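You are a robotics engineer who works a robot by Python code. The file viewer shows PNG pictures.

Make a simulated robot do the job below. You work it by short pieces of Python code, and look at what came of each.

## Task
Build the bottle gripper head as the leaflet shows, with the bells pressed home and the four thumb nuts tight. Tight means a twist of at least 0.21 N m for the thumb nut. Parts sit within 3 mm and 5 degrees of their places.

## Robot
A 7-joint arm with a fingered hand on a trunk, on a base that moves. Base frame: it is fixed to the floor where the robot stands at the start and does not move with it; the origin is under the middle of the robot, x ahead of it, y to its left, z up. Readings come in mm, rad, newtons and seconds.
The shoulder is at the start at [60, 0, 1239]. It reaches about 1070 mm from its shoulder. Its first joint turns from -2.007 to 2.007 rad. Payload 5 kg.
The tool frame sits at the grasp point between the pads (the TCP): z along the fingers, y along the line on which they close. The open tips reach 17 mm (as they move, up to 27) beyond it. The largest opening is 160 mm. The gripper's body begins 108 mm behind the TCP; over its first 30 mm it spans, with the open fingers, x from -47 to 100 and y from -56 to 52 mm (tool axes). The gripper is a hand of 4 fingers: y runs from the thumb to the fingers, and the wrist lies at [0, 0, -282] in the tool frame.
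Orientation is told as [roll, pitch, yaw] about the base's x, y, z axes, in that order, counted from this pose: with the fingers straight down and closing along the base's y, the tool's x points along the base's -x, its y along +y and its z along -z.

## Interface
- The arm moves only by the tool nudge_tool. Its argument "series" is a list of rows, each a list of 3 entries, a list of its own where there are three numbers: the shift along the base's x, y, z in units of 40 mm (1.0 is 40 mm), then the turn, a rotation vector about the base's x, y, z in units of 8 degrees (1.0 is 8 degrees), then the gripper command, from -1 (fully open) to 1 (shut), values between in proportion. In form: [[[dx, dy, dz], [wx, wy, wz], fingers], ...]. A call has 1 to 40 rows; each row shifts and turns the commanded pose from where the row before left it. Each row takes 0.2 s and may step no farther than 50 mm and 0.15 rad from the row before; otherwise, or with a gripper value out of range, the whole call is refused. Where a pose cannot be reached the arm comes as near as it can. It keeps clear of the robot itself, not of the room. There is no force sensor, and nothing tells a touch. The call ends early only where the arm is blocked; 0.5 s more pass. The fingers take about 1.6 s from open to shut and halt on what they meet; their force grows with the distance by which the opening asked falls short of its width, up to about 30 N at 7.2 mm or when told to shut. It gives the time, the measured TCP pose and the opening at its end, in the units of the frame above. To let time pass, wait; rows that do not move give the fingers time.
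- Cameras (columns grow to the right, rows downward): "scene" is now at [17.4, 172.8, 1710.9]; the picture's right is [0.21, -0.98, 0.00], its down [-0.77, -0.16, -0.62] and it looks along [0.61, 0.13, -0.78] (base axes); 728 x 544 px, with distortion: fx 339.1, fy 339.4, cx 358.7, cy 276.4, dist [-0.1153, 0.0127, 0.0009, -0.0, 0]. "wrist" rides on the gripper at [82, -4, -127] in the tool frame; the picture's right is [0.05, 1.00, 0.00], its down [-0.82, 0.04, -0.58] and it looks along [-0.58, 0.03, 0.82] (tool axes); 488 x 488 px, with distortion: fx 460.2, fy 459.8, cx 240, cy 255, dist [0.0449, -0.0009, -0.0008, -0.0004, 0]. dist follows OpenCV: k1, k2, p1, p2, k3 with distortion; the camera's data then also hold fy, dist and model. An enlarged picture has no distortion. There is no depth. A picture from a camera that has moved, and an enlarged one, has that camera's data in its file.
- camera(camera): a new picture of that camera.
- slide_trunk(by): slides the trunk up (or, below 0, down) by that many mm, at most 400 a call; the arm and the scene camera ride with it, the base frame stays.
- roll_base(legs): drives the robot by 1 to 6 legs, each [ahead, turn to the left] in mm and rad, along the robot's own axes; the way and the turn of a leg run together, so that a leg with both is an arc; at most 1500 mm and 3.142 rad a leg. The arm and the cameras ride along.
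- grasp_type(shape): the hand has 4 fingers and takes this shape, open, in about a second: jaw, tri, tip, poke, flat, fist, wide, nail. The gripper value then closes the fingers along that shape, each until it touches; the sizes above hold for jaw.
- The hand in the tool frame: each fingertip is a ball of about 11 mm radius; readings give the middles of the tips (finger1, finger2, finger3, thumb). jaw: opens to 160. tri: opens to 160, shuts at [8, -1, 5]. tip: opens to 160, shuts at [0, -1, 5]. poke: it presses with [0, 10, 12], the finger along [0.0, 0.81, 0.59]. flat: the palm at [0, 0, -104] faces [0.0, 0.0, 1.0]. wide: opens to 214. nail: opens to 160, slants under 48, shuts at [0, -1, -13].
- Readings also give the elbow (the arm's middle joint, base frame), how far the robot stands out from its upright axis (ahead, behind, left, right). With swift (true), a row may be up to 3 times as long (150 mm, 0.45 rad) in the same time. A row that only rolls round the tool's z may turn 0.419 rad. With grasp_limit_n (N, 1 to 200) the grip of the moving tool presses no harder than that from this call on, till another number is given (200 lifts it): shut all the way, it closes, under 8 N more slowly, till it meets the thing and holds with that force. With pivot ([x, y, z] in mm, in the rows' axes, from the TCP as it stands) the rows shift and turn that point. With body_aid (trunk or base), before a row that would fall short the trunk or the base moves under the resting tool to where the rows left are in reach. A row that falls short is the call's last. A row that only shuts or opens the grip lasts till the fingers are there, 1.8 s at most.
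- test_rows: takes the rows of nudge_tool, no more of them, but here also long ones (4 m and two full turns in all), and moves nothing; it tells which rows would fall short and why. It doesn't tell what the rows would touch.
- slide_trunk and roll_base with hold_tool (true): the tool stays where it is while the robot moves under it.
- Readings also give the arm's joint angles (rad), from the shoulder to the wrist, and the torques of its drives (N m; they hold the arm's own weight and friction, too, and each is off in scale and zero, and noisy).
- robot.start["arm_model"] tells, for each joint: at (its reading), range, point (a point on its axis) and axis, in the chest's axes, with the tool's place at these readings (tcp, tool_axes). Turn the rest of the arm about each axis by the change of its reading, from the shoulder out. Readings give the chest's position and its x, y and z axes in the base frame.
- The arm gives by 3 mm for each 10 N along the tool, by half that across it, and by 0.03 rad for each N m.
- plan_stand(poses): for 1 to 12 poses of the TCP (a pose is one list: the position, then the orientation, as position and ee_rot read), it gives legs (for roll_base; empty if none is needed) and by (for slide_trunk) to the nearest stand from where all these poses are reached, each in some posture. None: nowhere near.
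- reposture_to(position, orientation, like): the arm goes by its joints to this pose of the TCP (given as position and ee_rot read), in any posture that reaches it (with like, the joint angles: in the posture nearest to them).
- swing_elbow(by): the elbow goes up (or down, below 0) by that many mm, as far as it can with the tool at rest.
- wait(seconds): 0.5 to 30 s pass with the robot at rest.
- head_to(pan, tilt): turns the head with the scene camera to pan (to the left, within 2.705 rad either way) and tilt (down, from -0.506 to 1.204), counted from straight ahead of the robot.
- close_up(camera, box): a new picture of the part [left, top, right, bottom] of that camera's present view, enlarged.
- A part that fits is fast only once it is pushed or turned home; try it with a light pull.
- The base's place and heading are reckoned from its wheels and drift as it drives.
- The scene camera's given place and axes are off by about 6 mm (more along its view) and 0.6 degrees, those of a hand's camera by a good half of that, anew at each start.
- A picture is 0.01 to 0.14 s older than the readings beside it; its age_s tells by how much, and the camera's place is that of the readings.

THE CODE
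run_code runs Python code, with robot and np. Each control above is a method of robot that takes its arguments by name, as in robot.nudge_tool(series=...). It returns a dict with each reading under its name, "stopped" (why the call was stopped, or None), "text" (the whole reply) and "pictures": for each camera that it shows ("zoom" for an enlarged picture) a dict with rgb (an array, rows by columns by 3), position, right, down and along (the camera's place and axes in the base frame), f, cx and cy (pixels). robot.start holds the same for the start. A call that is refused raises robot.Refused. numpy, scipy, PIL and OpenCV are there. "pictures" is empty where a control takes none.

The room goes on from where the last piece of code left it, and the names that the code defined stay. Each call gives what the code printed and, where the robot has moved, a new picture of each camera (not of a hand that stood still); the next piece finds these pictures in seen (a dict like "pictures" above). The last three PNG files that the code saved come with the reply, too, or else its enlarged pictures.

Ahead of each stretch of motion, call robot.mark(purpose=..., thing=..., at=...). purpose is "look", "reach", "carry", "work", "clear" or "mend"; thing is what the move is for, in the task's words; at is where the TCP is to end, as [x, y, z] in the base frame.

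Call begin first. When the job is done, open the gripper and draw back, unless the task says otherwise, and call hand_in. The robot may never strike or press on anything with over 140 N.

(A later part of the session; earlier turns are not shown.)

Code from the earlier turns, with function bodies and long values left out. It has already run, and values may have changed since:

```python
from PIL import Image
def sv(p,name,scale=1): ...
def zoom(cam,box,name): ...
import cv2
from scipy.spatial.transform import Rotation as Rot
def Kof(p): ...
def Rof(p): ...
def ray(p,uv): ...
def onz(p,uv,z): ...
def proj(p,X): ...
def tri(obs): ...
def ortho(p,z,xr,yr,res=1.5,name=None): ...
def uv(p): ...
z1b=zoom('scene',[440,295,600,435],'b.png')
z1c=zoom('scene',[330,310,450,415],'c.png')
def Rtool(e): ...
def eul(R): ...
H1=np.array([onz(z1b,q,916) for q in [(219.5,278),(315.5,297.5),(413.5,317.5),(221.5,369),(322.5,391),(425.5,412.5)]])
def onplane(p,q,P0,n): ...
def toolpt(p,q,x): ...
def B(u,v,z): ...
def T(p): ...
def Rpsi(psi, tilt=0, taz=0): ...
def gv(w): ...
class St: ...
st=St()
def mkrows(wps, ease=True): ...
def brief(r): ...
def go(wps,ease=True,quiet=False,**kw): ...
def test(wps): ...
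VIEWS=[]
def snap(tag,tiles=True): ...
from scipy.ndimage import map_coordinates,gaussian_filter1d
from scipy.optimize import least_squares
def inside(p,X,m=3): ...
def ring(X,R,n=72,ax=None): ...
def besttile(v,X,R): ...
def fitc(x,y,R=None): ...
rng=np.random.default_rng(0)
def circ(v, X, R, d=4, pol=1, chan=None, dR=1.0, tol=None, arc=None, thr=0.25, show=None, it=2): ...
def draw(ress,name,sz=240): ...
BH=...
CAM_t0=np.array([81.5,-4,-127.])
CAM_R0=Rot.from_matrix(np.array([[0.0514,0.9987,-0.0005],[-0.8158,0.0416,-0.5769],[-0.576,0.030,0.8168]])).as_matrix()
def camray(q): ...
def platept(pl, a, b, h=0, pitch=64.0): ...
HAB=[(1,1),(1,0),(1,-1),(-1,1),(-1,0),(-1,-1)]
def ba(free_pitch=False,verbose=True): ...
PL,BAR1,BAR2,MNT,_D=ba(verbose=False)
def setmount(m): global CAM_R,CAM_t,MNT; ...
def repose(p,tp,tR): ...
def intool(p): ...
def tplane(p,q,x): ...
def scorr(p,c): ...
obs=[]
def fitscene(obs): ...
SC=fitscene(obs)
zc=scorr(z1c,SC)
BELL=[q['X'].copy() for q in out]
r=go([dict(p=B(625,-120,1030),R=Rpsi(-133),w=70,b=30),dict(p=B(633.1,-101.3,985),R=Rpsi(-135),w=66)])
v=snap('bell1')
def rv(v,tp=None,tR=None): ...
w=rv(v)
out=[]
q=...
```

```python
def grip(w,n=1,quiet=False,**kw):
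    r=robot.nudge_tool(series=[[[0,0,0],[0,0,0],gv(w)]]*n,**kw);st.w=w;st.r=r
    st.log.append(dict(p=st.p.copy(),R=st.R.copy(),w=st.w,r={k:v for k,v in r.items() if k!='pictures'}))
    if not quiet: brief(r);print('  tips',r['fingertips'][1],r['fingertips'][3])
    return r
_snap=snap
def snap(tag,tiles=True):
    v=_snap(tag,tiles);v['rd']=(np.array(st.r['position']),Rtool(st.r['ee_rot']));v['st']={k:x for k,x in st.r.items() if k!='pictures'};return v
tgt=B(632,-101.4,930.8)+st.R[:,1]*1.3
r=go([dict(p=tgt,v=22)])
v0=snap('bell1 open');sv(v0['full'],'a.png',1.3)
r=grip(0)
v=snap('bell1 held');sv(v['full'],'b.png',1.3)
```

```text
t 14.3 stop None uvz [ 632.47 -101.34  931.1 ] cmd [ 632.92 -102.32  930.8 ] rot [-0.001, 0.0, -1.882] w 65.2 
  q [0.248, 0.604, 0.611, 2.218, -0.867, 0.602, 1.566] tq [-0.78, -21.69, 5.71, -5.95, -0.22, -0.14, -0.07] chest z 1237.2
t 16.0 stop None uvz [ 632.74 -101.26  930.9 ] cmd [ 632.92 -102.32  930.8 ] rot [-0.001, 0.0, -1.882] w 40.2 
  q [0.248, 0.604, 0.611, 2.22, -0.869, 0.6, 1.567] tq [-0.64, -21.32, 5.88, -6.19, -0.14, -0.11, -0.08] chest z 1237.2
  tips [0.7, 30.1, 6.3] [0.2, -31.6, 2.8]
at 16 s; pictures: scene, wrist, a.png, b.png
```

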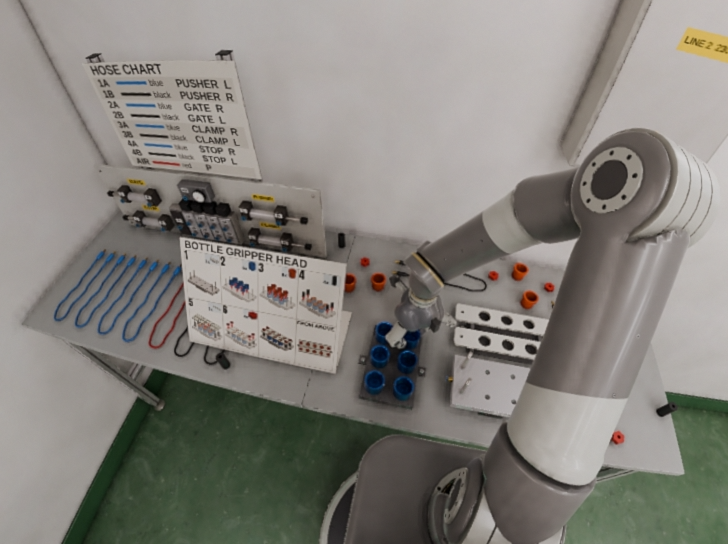

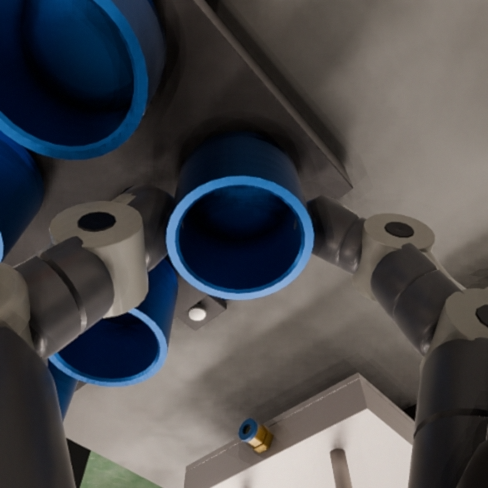

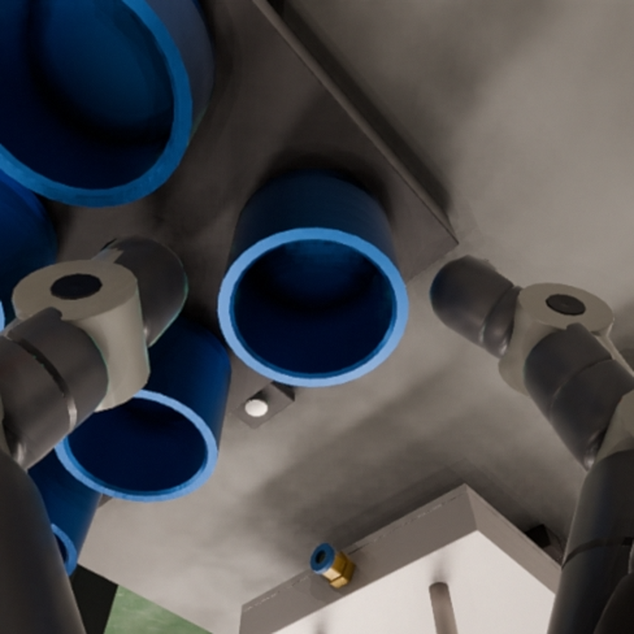

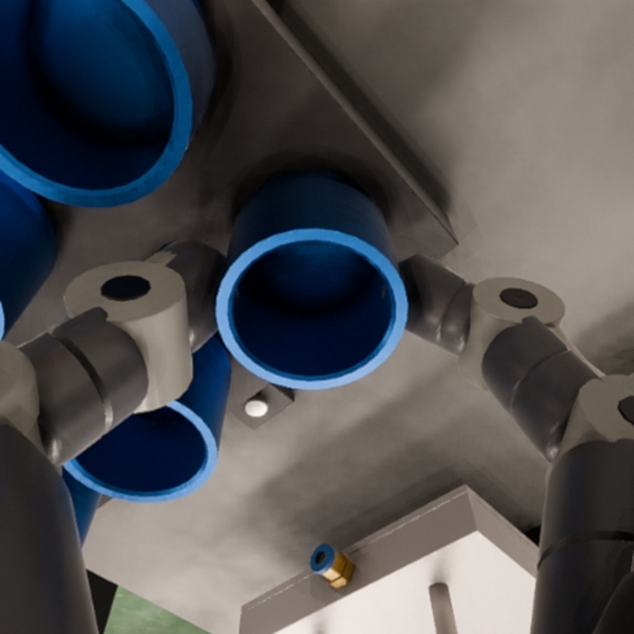

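```python
def rays_of(q):
    p=q['p'];d=q['pts']-p['position'];return np.array(p['position']),d/np.linalg.norm(d,axis=1)[:,None]
def pose3(qs,Rs,X0,freez=True):
    # concentric coplanar circles of known radii -> centre and normal
    RY=[rays_of(q) for q in qs]
    def f(x):
        n=np.array([x[3],x[4],1.]);n/=np.linalg.norm(n);c=x[:3];o=[]
        for (oo,d),R in zip(RY,Rs):
            P=oo+d*((c-oo)@n/(d@n))[:,None];o.append(np.linalg.norm(P-c,axis=1)-R)
        return np.concatenate(o)
    s=least_squares(f,np.r_[X0,0,0],loss='soft_l1',f_scale=0.08);return s.x[:3],s.x[3:],s.fun.std()
def bellrim(w,X,d=2.5):
    qo=circ(w,X,23.6,d=d,pol=-1,chan=[-.5,0,1],dR=.8,tol=0.2)
    qi=circ(w,qo['X'],20.7,d=1.0,pol=1,dR=.5,tol=0.2)
    return qo,qi
out=[]
for vv in (VIEWS[3],v0,v):
    w=rv(vv);qo,qi=bellrim(w,B(632,-101.5,935));out+=[qo,qi]
    print(vv['tag'],T(qo['X']),qo['R'],qo['frac'],T(qi['X']),qi['R'],qi['frac'])
    c,n,e=pose3([qo,qi],[23.6,20.7],qo['X']);print('   3d',T(c),np.degrees(n),e,'in tool',vv['cmd'][1].T@(c-vv['cmd'][0]))
draw(out,'a.png',400)
zoom('wrist',[130,140,350,360],'b.png');zoom('scene',[350,280,470,370],'c.png')
```

```text
bell1 [ 631.64 -101.71  935.  ] 23.64008748213386 1.0 [ 631.67 -101.73  935.  ] 20.70765647695974 0.9861111111111112
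   3d [ 631.69 -101.69  935.07] [0.13 0.15] 0.0562477241412997 in tool [-1.27 -0.72 49.93]
bell1 open [ 633.92 -101.68  935.  ] 23.378461875710887 1.0 [ 633.95 -101.68  935.  ] 20.617821693266993 1.0
   3d [ 633.54 -102.11  934.12] [-0.03  0.02] 0.06881073784221718 in tool [ 0.59  0.3  -3.32]
bell1 held [ 633.3  -101.85  935.  ] 23.628301796829312 1.0 [ 633.34 -101.85  935.  ] 20.83142541894203 1.0
   3d [ 633.41 -101.84  935.04] [0.96 0.32] 0.0665230281217231 in tool [ 0.68  0.01 -4.24]
at 16 s; pictures: a.png, b.png, c.png
```

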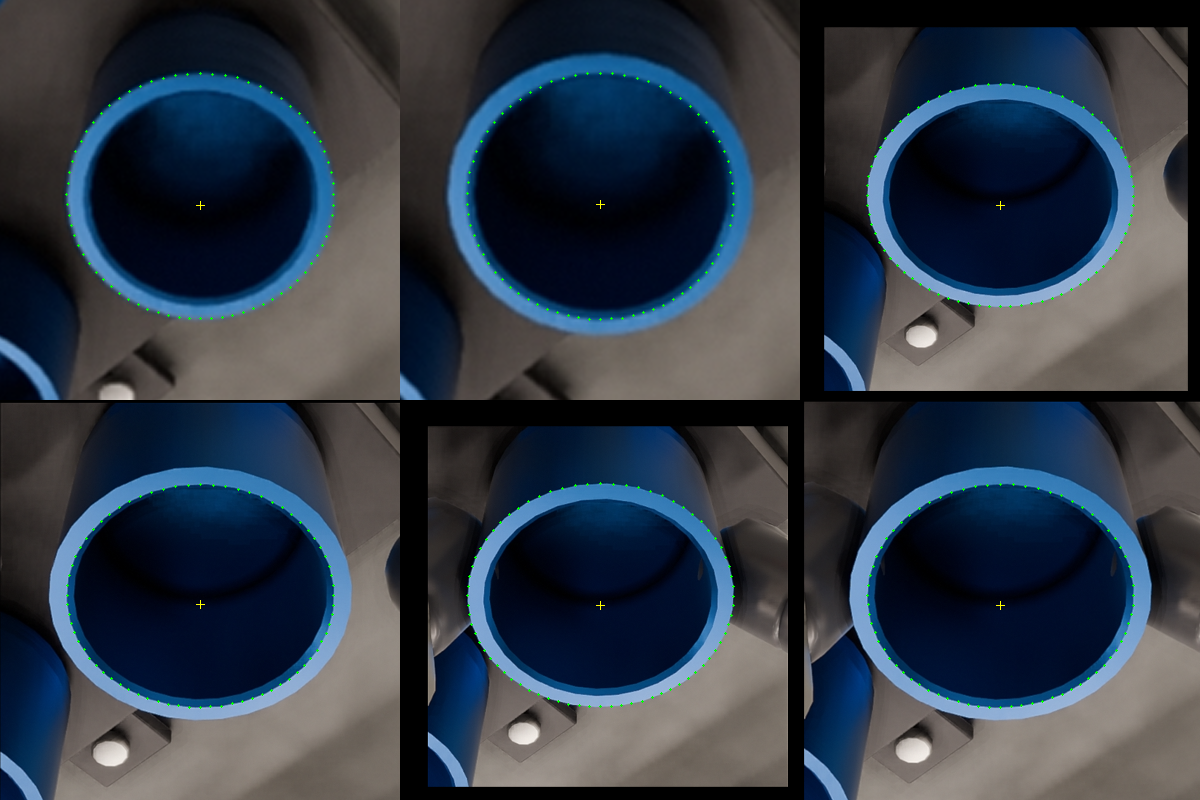

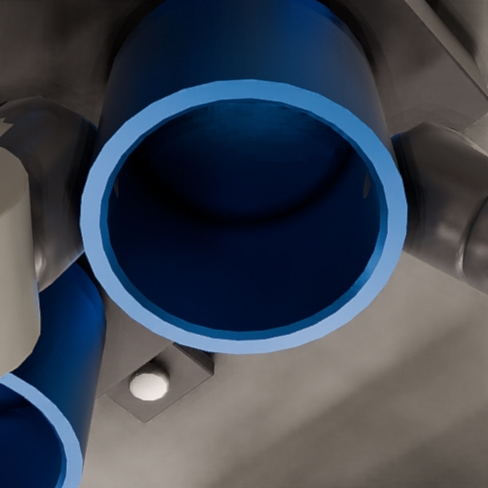

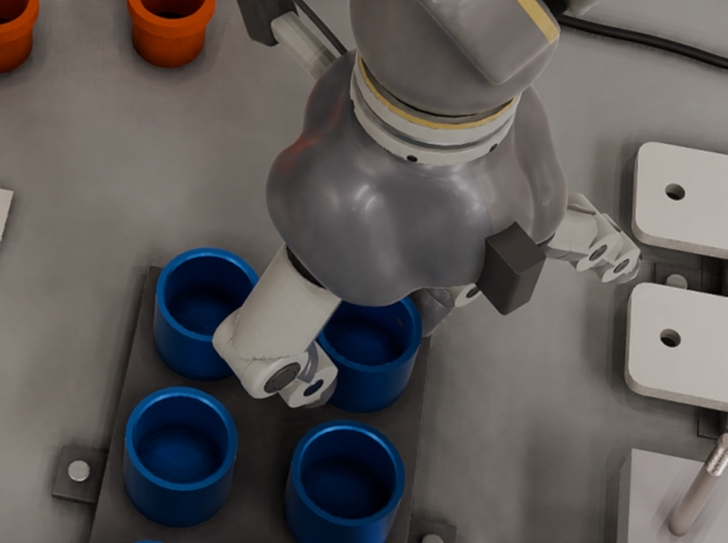

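```python
w=rv(v0);p=w['full'];im=np.ascontiguousarray(cv2.resize(p['rgb'].astype(np.uint8),None,fx=2,fy=2,interpolation=cv2.INTER_CUBIC));im=(255*(im/255.)**0.6).astype(np.uint8)
for dz,col in ((36,(255,0,0)),(40,(0,255,0)),(44,(255,255,0))):
    for q in proj(p,ring(B(633.54,-102.11,934.12-dz),23.6)): cv2.circle(im,(int(q[0]*2+1),int(q[1]*2+1)),1,col,-1)
Image.fromarray(im[150:650,250:750]).resize((1000,1000)).save('a.png')
zl=zoom('scene',[170,225,360,385],'b.png')
zl2=zoom('scene',[215,245,295,305],'c.png')
```

```text
at 16 s; pictures: a.png, b.png, c.png
```

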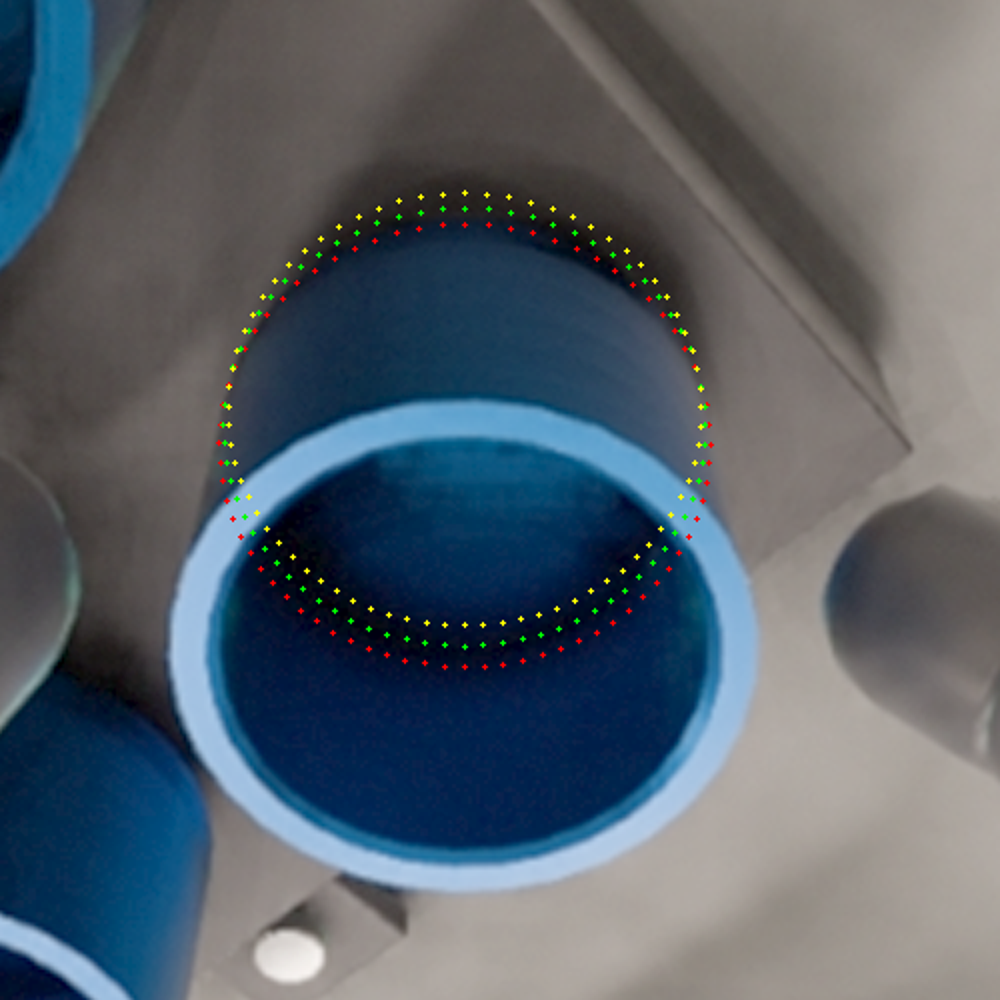

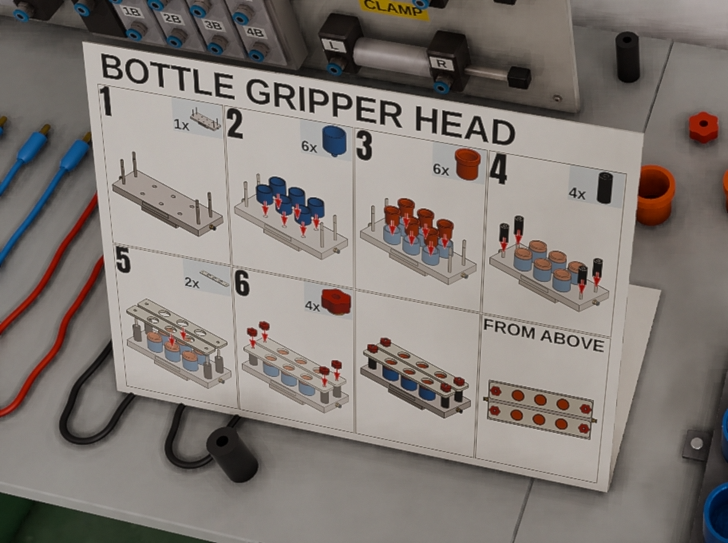

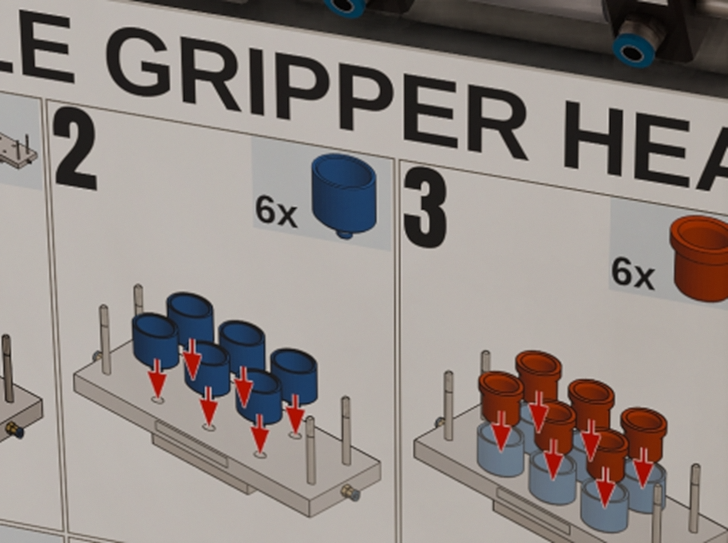

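```python
def hole(i): return platept(PL,*HAB[i])
h=hole(0);robot.mark(purpose='carry',thing='bell 1',at=(h+[0,0,36]).tolist())
r=go([dict(p=st.p+[0,0,28],v=16),dict(p=st.p+[0,0,142],b=60),dict(p=h+[0,0,152],b=35),dict(p=h+[0,0,62]-st.R@[0.7,0,0],v=32)])
v=snap('bell1 hover');sv(v['full'],'a.png',1.5);zoom('scene',[440,320,560,410],'b.png')
```

```text
t 19.1 stop None uvz [ 576.2  -303.06  982.7 ] cmd [ 577.8  -303.49  982.67] rot [-0.003, 0.002, -1.882] w 39.7 
  q [0.883, 0.349, 0.702, 2.419, -0.621, 0.579, 0.864] tq [-0.61, -15.02, 3.32, -6.57, -0.17, -0.18, -0.08] chest z 1237.3
at 19 s; pictures: scene, wrist, a.png, b.png
```

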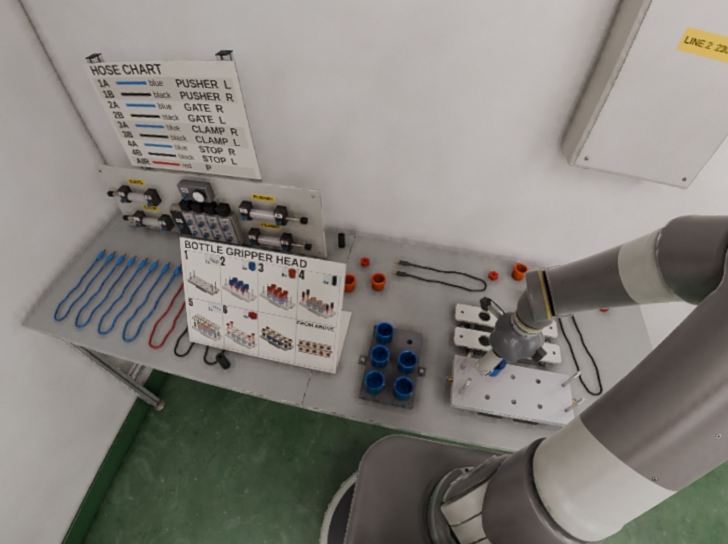

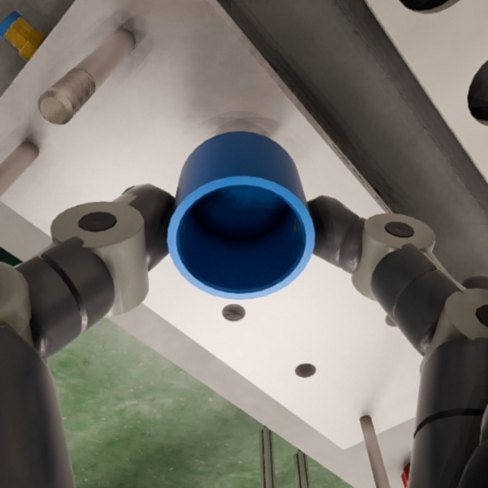

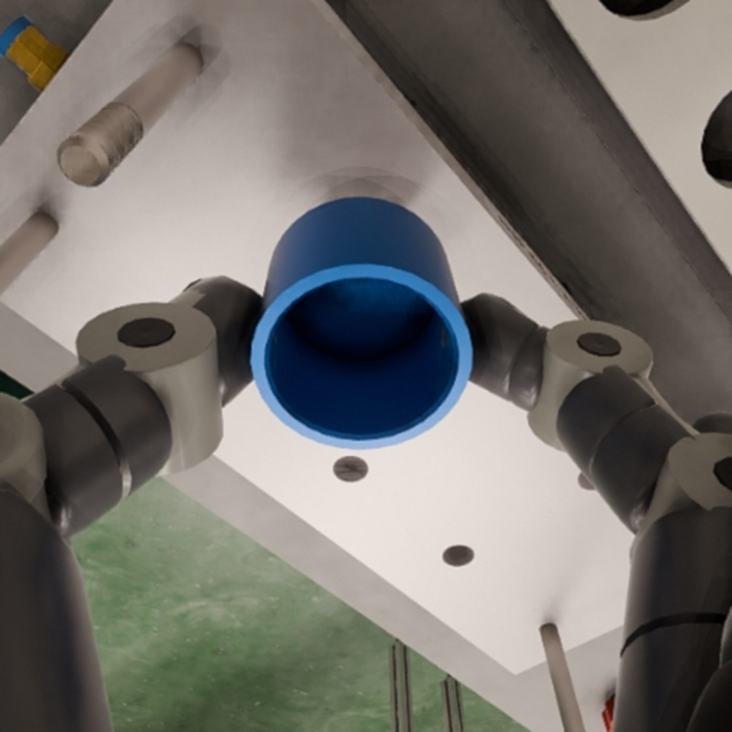

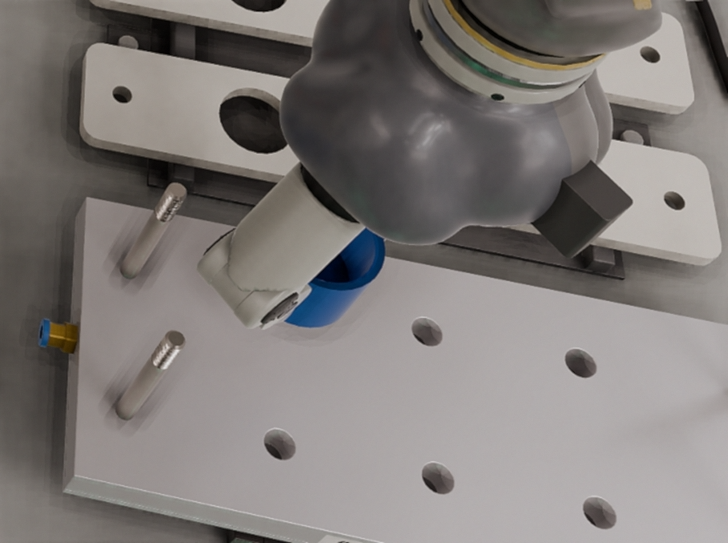

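```python
def line(v,P0,P1,d=3,pol=1,minbright=0,ang=0.03):
    # horizontal edge from P0 to P1; normal = to the left of the way; pol=+1: brighter on the left
    P0=np.array(P0,float);P1=np.array(P1,float);L=np.linalg.norm(P1-P0);t=(P1-P0)/L;n=np.array([-t[1],t[0],0])
    ss=np.arange(0,L,1.0);C=P0+ss[:,None]*t
    pics=[v] if 'rgb' in v else (v['tiles'] or [v['full']]);done=np.zeros(len(ss),bool);S=[];E=[];Wt=[];PX=[]
    for p in pics:
        m=inside(p,C+n*d)&inside(p,C-n*d)&~done
        if not m.any(): continue
        done|=m;im=p['rgb'].astype(float).mean(2);px=np.linalg.norm(C[m]-p['position'],axis=1).mean()/p['f'];step=px/2;rr=np.arange(-d,d,step)
        P=C[m][:,None]+rr[None,:,None]*n;u=proj(p,P.reshape(-1,3));I=map_coordinates(im,[u[:,1],u[:,0]],order=1,mode='nearest').reshape(m.sum(),-1)
        g=gaussian_filter1d(I,2.,axis=1,order=1);g=np.abs(g) if pol==0 else pol*g
        pk=(g[:,1:-1]>g[:,:-2])&(g[:,1:-1]>=g[:,2:])&(g[:,1:-1]>0.8);i,j=np.nonzero(pk);j+=1
        k=I[i,np.clip(j+(pol or 1)*8,0,len(rr)-1)]>minbright;i=i[k];j=j[k]
        den=g[i,j-1]-2*g[i,j]+g[i,j+1];S+=list(ss[m][i]);E+=list(rr[j]+step*.5*(g[i,j-1]-g[i,j+1])/np.where(den==0,-1,den));Wt+=list(np.sqrt(g[i,j]));PX.append(px)
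    if len(S)<12: return None
    S,E,Wt=map(np.array,(S,E,Wt));tol=max(np.mean(PX)*0.9,0.1);best=(0,None)
    for _ in range(800):
        a,b=rng.choice(len(S),2,replace=False)
        if abs(S[a]-S[b])<6: continue
        k=(E[b]-E[a])/(S[b]-S[a])
        if abs(k)>ang: continue
        e=E-E[a]-k*(S-S[a]);sc=(Wt*np.clip(1-(e/tol/1.5)**2,0,1)).sum()
        if sc>best[0]: best=(sc,(k,E[a]-k*S[a]))
    if best[1] is None: return None
    c=best[1]
    for _ in range(3):
        e=E-np.polyval(c,S);m=np.abs(e)<tol*1.3
        if m.sum()<10: return None
        c=np.polyfit(S[m],E[m],1)
    return dict(pts=P0+S[m][:,None]*t+E[m][:,None]*n,p=pics[0],n=m.sum(),off=np.polyval(c,[S[m].min(),S[m].max()]),span=(S[m].min(),S[m].max()),rms=e[m].std())
def PLp(a,b,h=0,pl=None): return platept(PL if pl is None else pl,a/32,b/64,h)
def bapose(vi): v=VIEWS[vi];d=_D[vi];return v['cmd'][0]+d[:3],Rot.from_rotvec(d[3:]/1000).as_matrix()@v['cmd'][1]
def toplate(P):
    q=T(P)-PL[:3];c,s=np.cos(PL[3]),np.sin(PL[3]);return np.array([c*q[0]+s*q[1],-s*q[0]+c*q[1],q[2]])
w2=rv(VIEWS[2],*bapose(2));w1=rv(VIEWS[1],*bapose(1));w0=rv(VIEWS[0],*bapose(0))
print([toplate(onz(w2['full'],q,PL[2])) for q in [(84,51),(320,1),(347,378),(207,394)]])
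for w in (w0,w1,w2):
    for nm,a,b in [('back',(62,-145),(62,145)),('left',(58,150),(-58,150)),('front',(-62,145),(-62,-145)),('right',(-58,-150),(58,-150))]:
        q=line(w,PLp(*a),PLp(*b),d=5,pol=1)
        if q: print(nm,q['n'],toplate(q['pts'][0]),toplate(q['pts'][-1]),round(q['rms'],3))
    print()
# stud tops
for nm,o in dict(BL=[(w2,(272,101))],FL=[(w2,(121,129))],BR=[(w2,(323,452)),(w1,(193,276))],FR=[(w2,(237,464)),(w1,(110,210))]).items():
    for w,q in o: print(nm,[toplate(onz(w['full'],q,z)) for z in (998,1002)])
```

```text
[array([-62.57, 147.42,   0.  ]), array([ 64.02, 147.71,   0.  ]), array([  62.6 , -147.46,    0.  ]), array([ -62.88, -146.14,    0.  ])]
back 161 [  63.91 -145.      0.  ] [64.08 15.    0.  ] 0.03
right 76 [ -18.   -147.83    0.  ] [  57.   -147.89    0.  ] 0.074

back 229 [ 64.03 -76.     0.  ] [ 64.04 -77.     0.  ] 0.022
front 115 [-63.77 -40.     0.  ] [-63.76 -39.     0.  ] 0.018
right 94 [ -58.   -147.57    0.  ] [  57.   -147.58    0.  ] 0.029

back 290 [64.12 33.    0.  ] [  63.93 -102.      0.  ] 0.046
left 84 [ -1.   147.93   0.  ] [  0.   147.97   0.  ] 0.045
front 288 [-63.58 145.     0.  ] [ -63.73 -144.      0.  ] 0.032
right 100 [ -58.   -147.64    0.  ] [  57.   -147.81    0.  ] 0.061

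BL [array([ 32.05, 127.2 ,  77.33]), array([ 32.  , 128.45,  81.33])]
FL [array([-32.41, 127.3 ,  77.33]), array([-31.11, 128.55,  81.33])]
BR [array([  31.57, -128.59,   77.33]), array([  31.53, -121.97,   81.33])]
BR [array([  33.26, -129.3 ,   77.33]), array([  31.32, -126.79,   81.33])]
FR [array([ -32.28, -132.42,   77.33]), array([ -30.98, -125.72,   81.33])]
FR [array([ -31.74, -129.56,   77.33]), array([ -32.55, -127.05,   81.33])]
at 19 s; pictures: none, as the robot has not moved
```

```python
FE={}
for i in range(6): FE['h%d'%i]=('c',hole(i),6.33,1)
for i in range(10): FE['bar%d'%i]=('c',platept((BAR1,BAR2)[i//5],0,2-i%5),4.6 if i%5 in (0,4) else 17.57,1)
hw,hl=63.87,147.8
for nm,a,b in [('back',(hw,-144),(hw,144)),('left',(60,hl),(-60,hl)),('front',(-hw,144),(-hw,-144)),('right',(-60,-hl),(60,-hl))]: FE[nm]=('l',PLp(*a),PLp(*b),1)
def prior_pose(v):
    cp,cR=v['cmd'];rp,rR=v['rd'];g=v['full'];gR=Rof(g).T@CAM_R0;gp=g['position']-gR@CAM_t0
    return (cp+rp+gp)/3,Rot.from_matrix([cR,cR,rR,gR]).mean().as_matrix()
def locate(v,skip=(),name=None,verbose=True,d0=3.5):
    p0,R0=prior_pose(v);tp,tR=p0,R0
    for d in (d0,1.2):
        w=rv(v,tp,tR);ms=[]
        for k,f in FE.items():
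            if k in skip: continue
            if f[0]=='c':
                if inside(w['full'],ring(f[1],f[2])).mean()<0.3: continue
                q=circ(w,f[1],f[2],d=d,pol=f[3],dR=0.45,it=1,chan=f[4] if len(f)>4 else None,tol=0.15)
                if q is None or q['frac']<(0.6 if f[2]<8 else 0.22) or np.linalg.norm(q['X']-f[1])>d*1.1: continue
                q['pts']=q['pts'][::2]
            else:
                q=line(w,f[1],f[2],d=d,pol=f[3],minbright=110,ang=0.015)
                if q is None or q['n']<25: continue
                q['pts']=q['pts'][::2]
            D=(q['pts']-w['full']['position'])@tR;ms.append((k,f,D/np.linalg.norm(D,axis=1)[:,None]))
        def pose(x): return p0+x[:3],Rot.from_rotvec(x[3:]/1000).as_matrix()@R0
        def resid(x):
            tp,tR=pose(x);o=tp+tR@CAM_t;out=[]
            for k,f,D in ms:
                dd=D@tR.T;P=o+dd*((f[1][2]-o[2])/dd[:,2])[:,None]
                if f[0]=='c': e=np.linalg.norm(P-f[1],axis=1)-f[2]
                else: t=(f[2]-f[1])/np.linalg.norm(f[2]-f[1]);e=(P-f[1])@np.array([-t[1],t[0],0])
                out.append(e)
            return out
        x=np.zeros(6)
        while True:
            def F(x):
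                return np.concatenate([e/0.1/np.sqrt(max(len(e)/4,1)) for e in resid(x)]+[x[:3]/1.0,x[3:]/2.5])
            s=least_squares(F,x);x=s.x;rs=[np.sqrt((e**2).mean()) for e in resid(x)]
            if rs and max(rs)>0.25:
                # drop the feature whose removal helps most
                keep=ms[:];cs=[]
                for i in range(len(keep)):
                    ms=keep[:i]+keep[i+1:];cs.append(least_squares(F,x).cost)
                i=int(np.argmin(cs));ms=keep[:i]+keep[i+1:]
            else: break
        tp,tR=pose(x)
    sd=np.sqrt(np.diag(np.linalg.inv(s.jac.T@s.jac)));v['true']=(tp,tR)
    if verbose: print('loc',{m[0]:(len(m[2]),round(e,2)) for m,e in zip(ms,rs)},'\n  true-cmd',T(tp)-T(v['cmd'][0]),Rot.from_matrix(tR@v['cmd'][1].T).as_rotvec()*1000,'true-prior',x,'sd',sd)
    if name:
        w=rv(v,tp,tR);im=np.ascontiguousarray(cv2.resize(w['full']['rgb'].astype(np.uint8),None,fx=2,fy=2,interpolation=cv2.INTER_CUBIC))
        for k,f,D in ms:
            for q in np.atleast_2d(proj(w['full'],w['full']['position']+D@tR.T*100)): cv2.circle(im,(int(q[0]*2+1),int(q[1]*2+1)),1,(0,255,0),-1)
        Image.fromarray(im).save(name)
    return tp,tR
tp,tR=locate(v,skip=['h0'],name='a.png')
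def heldbell(v):
    tp,tR=v['true'];w=rv(v,tp,tR);qo,qi=bellrim(w,tp+tR@[0.5,0,-4]);c,n,e=pose3([qo,qi],[23.6,20.7],qo['X'])
    nn=np.r_[n,1];nn/=np.linalg.norm(nn);print('rim in tool',tR.T@(c-tp),'tilt deg (u,v)',np.degrees(uv(nn)),'fit',round(e,3),qo['frac'],qi['frac']);return c,nn
c,nn=heldbell(v)
print('rim',T(c)-T(h),'spigot tip',T(c-57*nn)-T(h))
```

```text
loc {'h4': (72, np.float64(0.21)), 'h5': (72, np.float64(0.2)), 'back': (51, np.float64(0.05)), 'left': (24, np.float64(0.04)), 'front': (105, np.float64(0.12)), 'right': (24, np.float64(0.07))} 
  true-cmd [ 0.02 -0.04 -0.17] [-0.05  3.4   1.85] true-prior [ 0.8  -0.01 -0.38 -1.28  2.39  1.17] sd [0.08 0.07 0.14 0.79 1.06 0.47]
rim in tool [ 0.74  0.36 -4.33] tilt deg (u,v) [ 0.91 -0.22] fit 0.119 0.9583333333333334 1.0
rim [ 0.31 -0.27 66.16] spigot tip [-0.6  -0.04  9.16]
at 19 s; pictures: a.png
```

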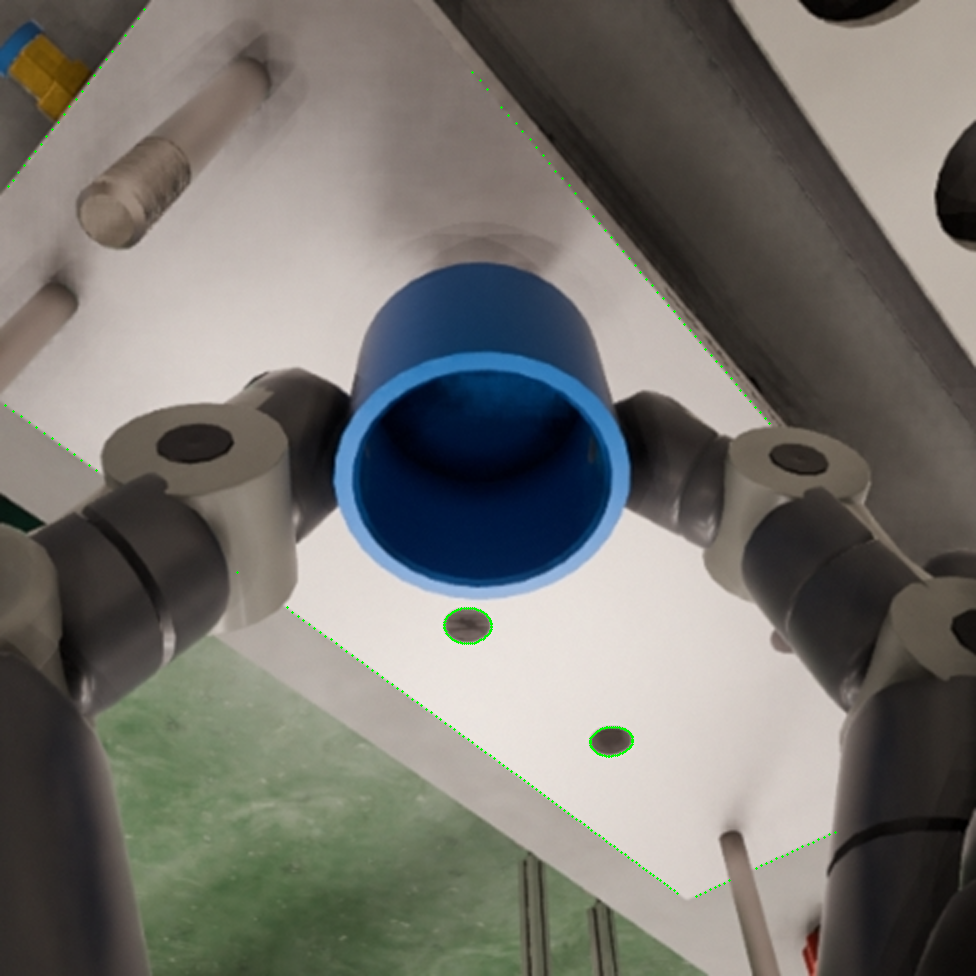

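```python
robot.mark(purpose='work',thing='press bell 1 home',at=(h+[0,0,32]).tolist())
r=go([dict(p=st.p+B(0.4,0.1,-20),v=6)])
v=snap('bell1 in');tp,tR=locate(v,skip=['h0']);c,nn=heldbell(v);print('rim',T(c)-T(h),'spigot tip',T(c-57*nn)-T(h))
```

```text
t 20.5 stop None uvz [ 578.71 -303.22  963.5 ] cmd [ 578.2  -303.39  962.67] rot [-0.003, 0.002, -1.882] w 39.7 
  q [0.819, 0.4, 0.634, 2.419, -0.681, 0.527, 0.942] tq [-0.91, -16.6, 3.26, -6.0, -0.29, -0.36, -0.06] chest z 1237.3
loc {'h1': (50, np.float64(0.22)), 'h4': (72, np.float64(0.21)), 'h5': (72, np.float64(0.17)), 'back': (34, np.float64(0.06)), 'left': (18, np.float64(0.03)), 'front': (105, np.float64(0.12)), 'right': (19, np.float64(0.1))} 
  true-cmd [ 0.84 -0.08  0.44] [-0.06  4.13  1.65] true-prior [ 0.58 -0.35  0.16 -1.13  3.81  1.38] sd [0.06 0.04 0.09 0.47 0.86 0.42]
rim in tool [ 0.91  0.33 -4.49] tilt deg (u,v) [1.23 0.11] fit 0.115 0.9652777777777778 0.9375
rim [ 1.64 -0.08 46.93] spigot tip [  0.42  -0.18 -10.06]
at 20 s; pictures: scene, wrist, 134_zoom.png, 135_zoom.png, 136_zoom.png
```

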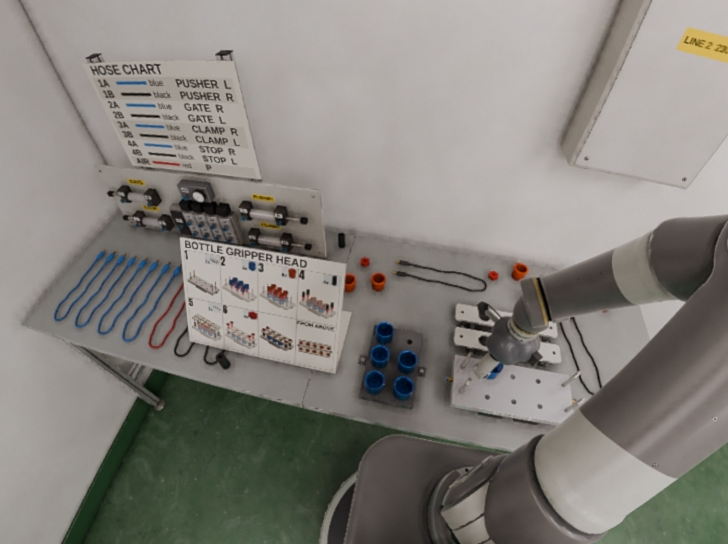

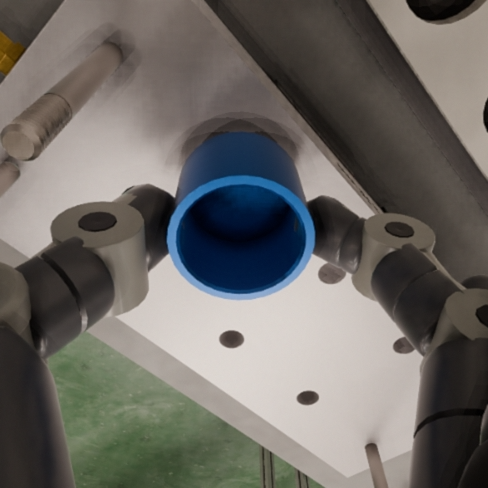

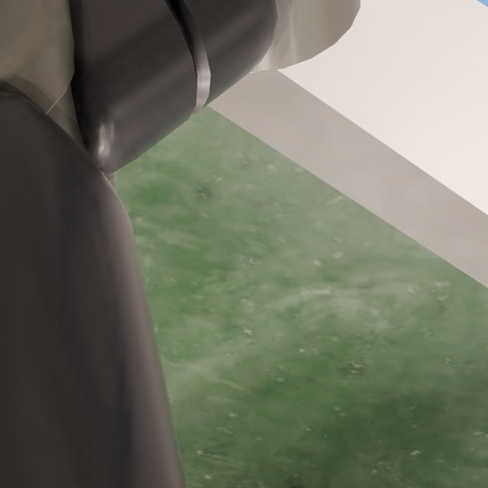

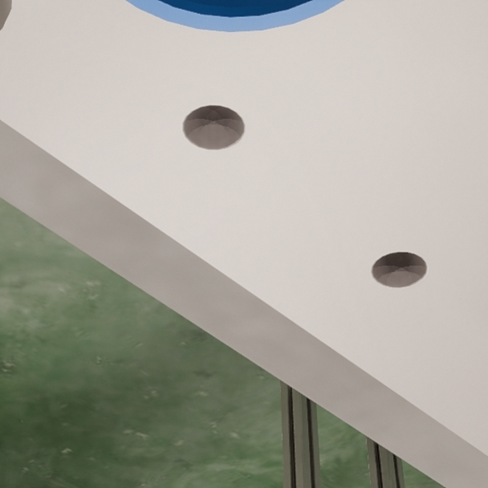

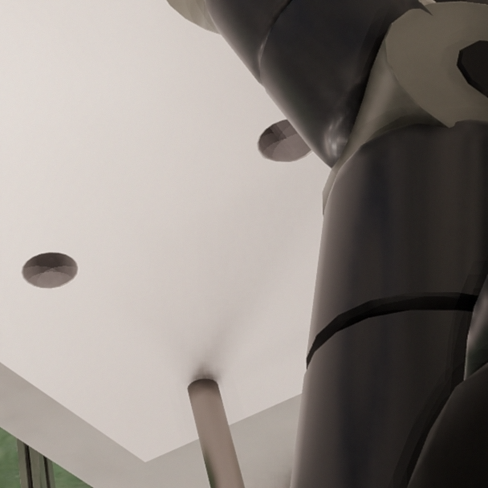

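```python
def tiny(): Image.new('RGB',(8,8)).save('t.png')
r=go([dict(p=st.p+B(-1.1,0,-13),v=4)])
v=snap('bell1 press');tp,tR=locate(v,skip=['h0']);c,nn=heldbell(v);print('rim',T(c)-T(h),'spigot tip',T(c-57*nn)-T(h));print(r['fingertips'])
zoom('scene',[450,330,540,398],'a.png')
```

```text
t 21.6 stop None uvz [ 577.77 -302.4   955.8 ] cmd [ 577.1  -303.39  949.67] rot [0.001, 0.002, -1.882] w 40.4 
  q [0.787, 0.419, 0.597, 2.423, -0.707, 0.497, 0.983] tq [-0.41, -12.86, 2.61, -3.9, -0.07, -0.69, -0.16] chest z 1238.6
loc {'h1': (70, np.float64(0.23)), 'h2': (47, np.float64(0.19)), 'h4': (72, np.float64(0.22)), 'h5': (71, np.float64(0.18)), 'back': (31, np.float64(0.07)), 'left': (15, np.float64(0.03)), 'front': (104, np.float64(0.12)), 'right': (16, np.float64(0.09))} 
  true-cmd [ 0.95 -0.2   5.11] [ 0.35 -1.07  1.6 ] true-prior [ 0.52 -0.82  1.55 -0.22 -0.44  0.7 ] sd [0.06 0.04 0.07 0.38 0.67 0.38]
rim in tool [ 0.43 -0.09 -5.4 ] tilt deg (u,v) [ 0.09 -0.03] fit 0.126 0.9444444444444444 1.0
rim [-0.01 -0.23 39.51] spigot tip [ -0.1   -0.2  -17.49]
[[29.0, 93.8, 3.9], [0.1, 29.7, 5.2], [-29.0, 96.5, 5.0], [0.2, -31.6, 2.8]]
at 22 s; pictures: scene, wrist, a.png
```

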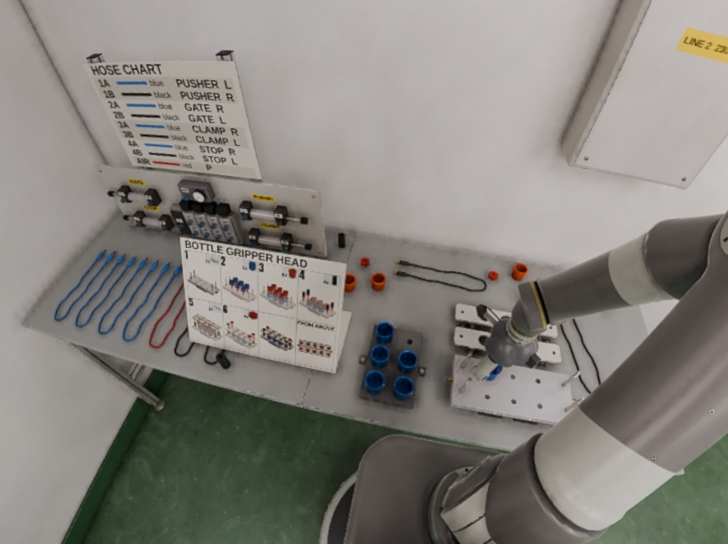

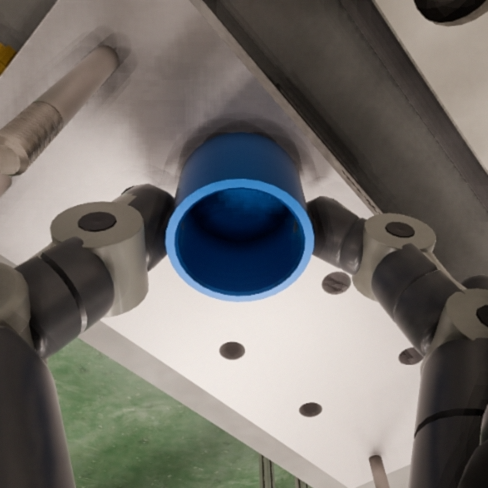

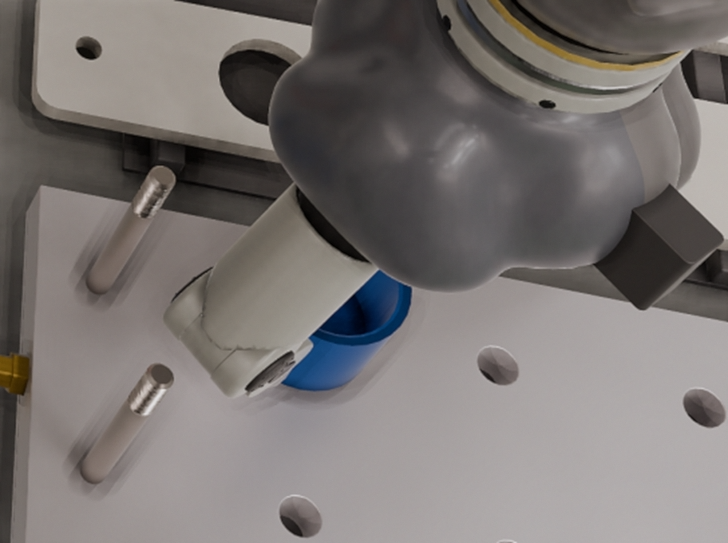

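```python
for l in st.log[-7:]: print(l['w'],l['r']['grip_width'],l['r']['fingertips'])
def bottom(v,c,nn,R=23.6):
    tp,tR=v['true'];p=rv(v,tp,tR)['tiles'][1];im=p['rgb'].astype(float);ex=tR[:,0]-nn*(tR[:,0]@nn);ex/=np.linalg.norm(ex);ey=np.cross(nn,ex);o=[]
    for a in np.radians([-40,-20,0,20,40]):
        hs=np.arange(30,46,0.1);P=c+R*(np.cos(a)*ex+np.sin(a)*ey)-hs[:,None]*nn;u=proj(p,P)
        s=map_coordinates(im[...,0],[u[:,1],u[:,0]],order=1);g=gaussian_filter1d(s,2,order=1);o.append(hs[g.argmax()])
    return np.array(o)
for vv in VIEWS[-3:]:
    c_,n_=heldbell(vv);print(vv['tag'],bottom(vv,c_,n_))
zoom('wrist',[170,90,310,230],'a.png')
zoom('scene',[475,358,515,388],'b.png')
```

```text
100.0 98.8 [[29.8, 124.1, -15.0], [0.1, 60.1, 6.1], [-29.7, 122.0, -12.8], [-0.4, -62.8, 3.9]]
66.0 64.2 [[30.6, 121.2, -11.3], [0.0, 41.4, 5.7], [-29.5, 123.8, -15.5], [-0.2, -44.9, 3.9]]
66.0 65.2 [[29.8, 120.9, -11.0], [-0.3, 42.9, 6.3], [-30.3, 126.1, -15.0], [-0.6, -46.1, 3.6]]
0 40.2 [[30.0, 113.1, -5.6], [0.7, 30.1, 6.3], [-30.0, 114.3, -6.0], [0.2, -31.6, 2.8]]
0.0 39.7 [[29.0, 93.8, 3.9], [0.7, 30.1, 6.3], [-29.0, 96.5, 5.0], [0.2, -31.6, 2.8]]
0.0 39.7 [[29.0, 93.8, 3.9], [0.7, 30.1, 6.3], [-29.0, 96.5, 5.0], [0.2, -31.6, 2.8]]
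0.0 40.4 [[29.0, 93.8, 3.9], [0.1, 29.7, 5.2], [-29.0, 96.5, 5.0], [0.2, -31.6, 2.8]]
rim in tool [ 0.74  0.36 -4.32] tilt deg (u,v) [ 0.92 -0.21] fit 0.118 0.9513888888888888 1.0
bell1 hover [35.8 36.7 36.9 36.9 36.9]
rim in tool [ 0.86  0.31 -4.51] tilt deg (u,v) [1.16 0.08] fit 0.127 0.9652777777777778 0.7777777777777778
bell1 in [43.2 39.2 42.  40.6 42.4]
rim in tool [ 0.43 -0.09 -5.4 ] tilt deg (u,v) [ 0.09 -0.03] fit 0.126 0.9444444444444444 1.0
bell1 press [43.8 40.  42.5 44.4 42.6]
at 22 s; pictures: a.png, b.png
```

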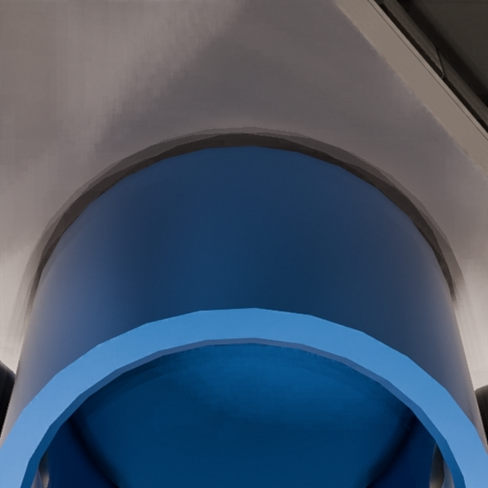

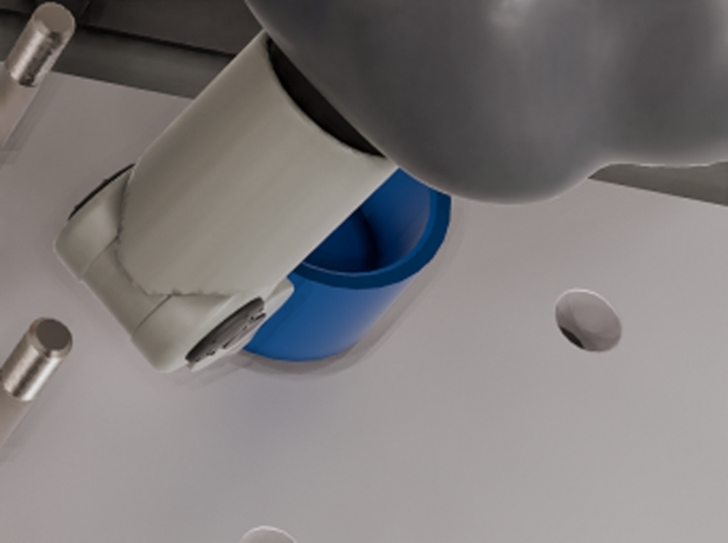

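```python
r=go([dict(p=st.p+B(0,0,-5.5),v=3)])
v=snap('bell1 press2');tp,tR=locate(v,skip=['h0']);c,nn=heldbell(v);print('rim',T(c)-T(h),'spigot tip',T(c-57*nn)-T(h));print(r['fingertips'])
zoom('wrist',[170,90,310,230],'a.png')
```

```text
t 22.3 stop None uvz [ 578.84 -303.4   953.  ] cmd [ 577.1  -303.39  944.17] rot [0.004, 0.002, -1.881] w 41.6 
  q [0.778, 0.422, 0.59, 2.421, -0.712, 0.492, 0.99] tq [-0.98, -7.93, 1.29, -2.18, -0.31, -0.86, -0.11] chest z 1239.5
loc {'h1': (69, np.float64(0.22)), 'h2': (47, np.float64(0.2)), 'h4': (71, np.float64(0.22)), 'h5': (70, np.float64(0.17)), 'back': (29, np.float64(0.07)), 'left': (15, np.float64(0.02)), 'front': (101, np.float64(0.11)), 'right': (13, np.float64(0.07))} 
  true-cmd [0.64 0.08 9.4 ] [ 1.63 -1.15  2.14] true-prior [ 0.09 -0.27  3.05  1.21  0.45  1.24] sd [0.05 0.04 0.07 0.39 0.66 0.38]
rim in tool [ 0.44  0.41 -6.67] tilt deg (u,v) [ 0.04 -0.18] fit 0.127 0.9861111111111112 1.0
rim [ 0.03 -0.3  39.57] spigot tip [ -0.01  -0.13 -17.43]
[[29.0, 93.8, 3.9], [0.4, 29.1, 4.9], [-29.0, 96.5, 5.0], [-0.3, -30.7, 3.5]]
at 22 s; pictures: scene, wrist, a.png
```

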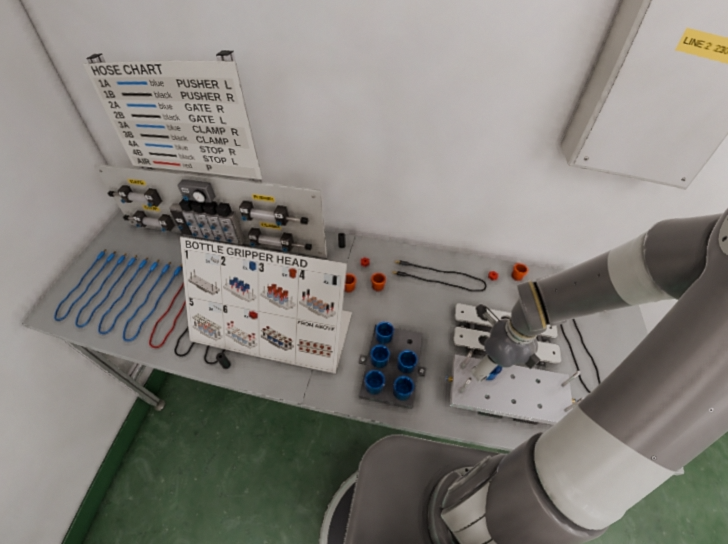

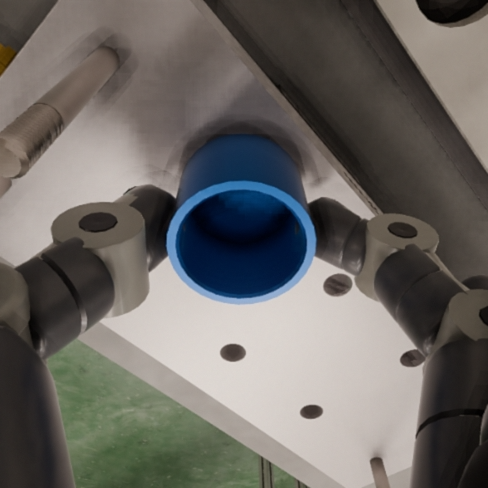

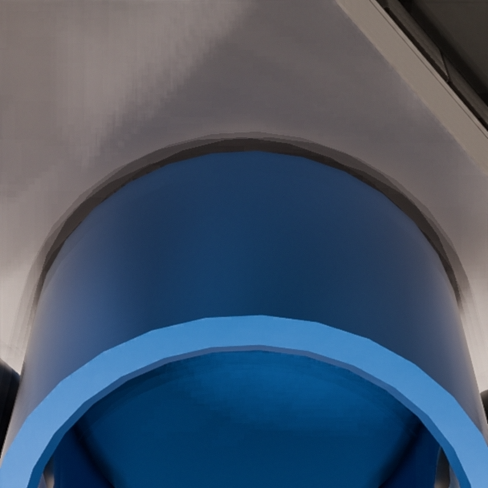

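```python
r=go([dict(p=st.p+B(0.5,0,15),v=8)])
v=snap('bell1 pull');tp,tR=locate(v,skip=['h0']);c,nn=heldbell(v);print('rim',T(c)-T(h),'spigot tip',T(c-57*nn)-T(h));print(r['fingertips'])
zoom('wrist',[170,90,310,230],'a.png')
```

```text
t 23.0 stop None uvz [ 578.39 -303.17  956.1 ] cmd [ 577.6  -303.39  959.17] rot [0.0, -0.001, -1.882] w 41.2 
  q [0.791, 0.412, 0.602, 2.423, -0.695, 0.504, 0.967] tq [-1.14, -19.14, 4.72, -7.82, 0.08, -0.3, -0.14] chest z 1238.2
loc {'h1': (70, np.float64(0.22)), 'h2': (52, np.float64(0.16)), 'h4': (72, np.float64(0.22)), 'h5': (72, np.float64(0.18)), 'back': (29, np.float64(0.05)), 'left': (16, np.float64(0.04)), 'front': (105, np.float64(0.12)), 'right': (17, np.float64(0.09))} 
  true-cmd [ 0.71 -0.16 -3.43] [-0.37  2.29  2.03] true-prior [ 0.54 -0.01 -1.02 -0.21  1.67  0.75] sd [0.06 0.04 0.07 0.37 0.67 0.38]
rim in tool [ 0.56 -0.02 -4.69] tilt deg (u,v) [ 0.35 -0.09] fit 0.125 0.9861111111111112 1.0
rim [ 0.41 -0.14 39.76] spigot tip [  0.06  -0.05 -17.24]
[[29.0, 93.8, 3.9], [0.4, 29.1, 4.9], [-29.0, 96.5, 5.0], [0.0, -32.1, 4.1]]
at 23 s; pictures: scene, wrist, a.png
```

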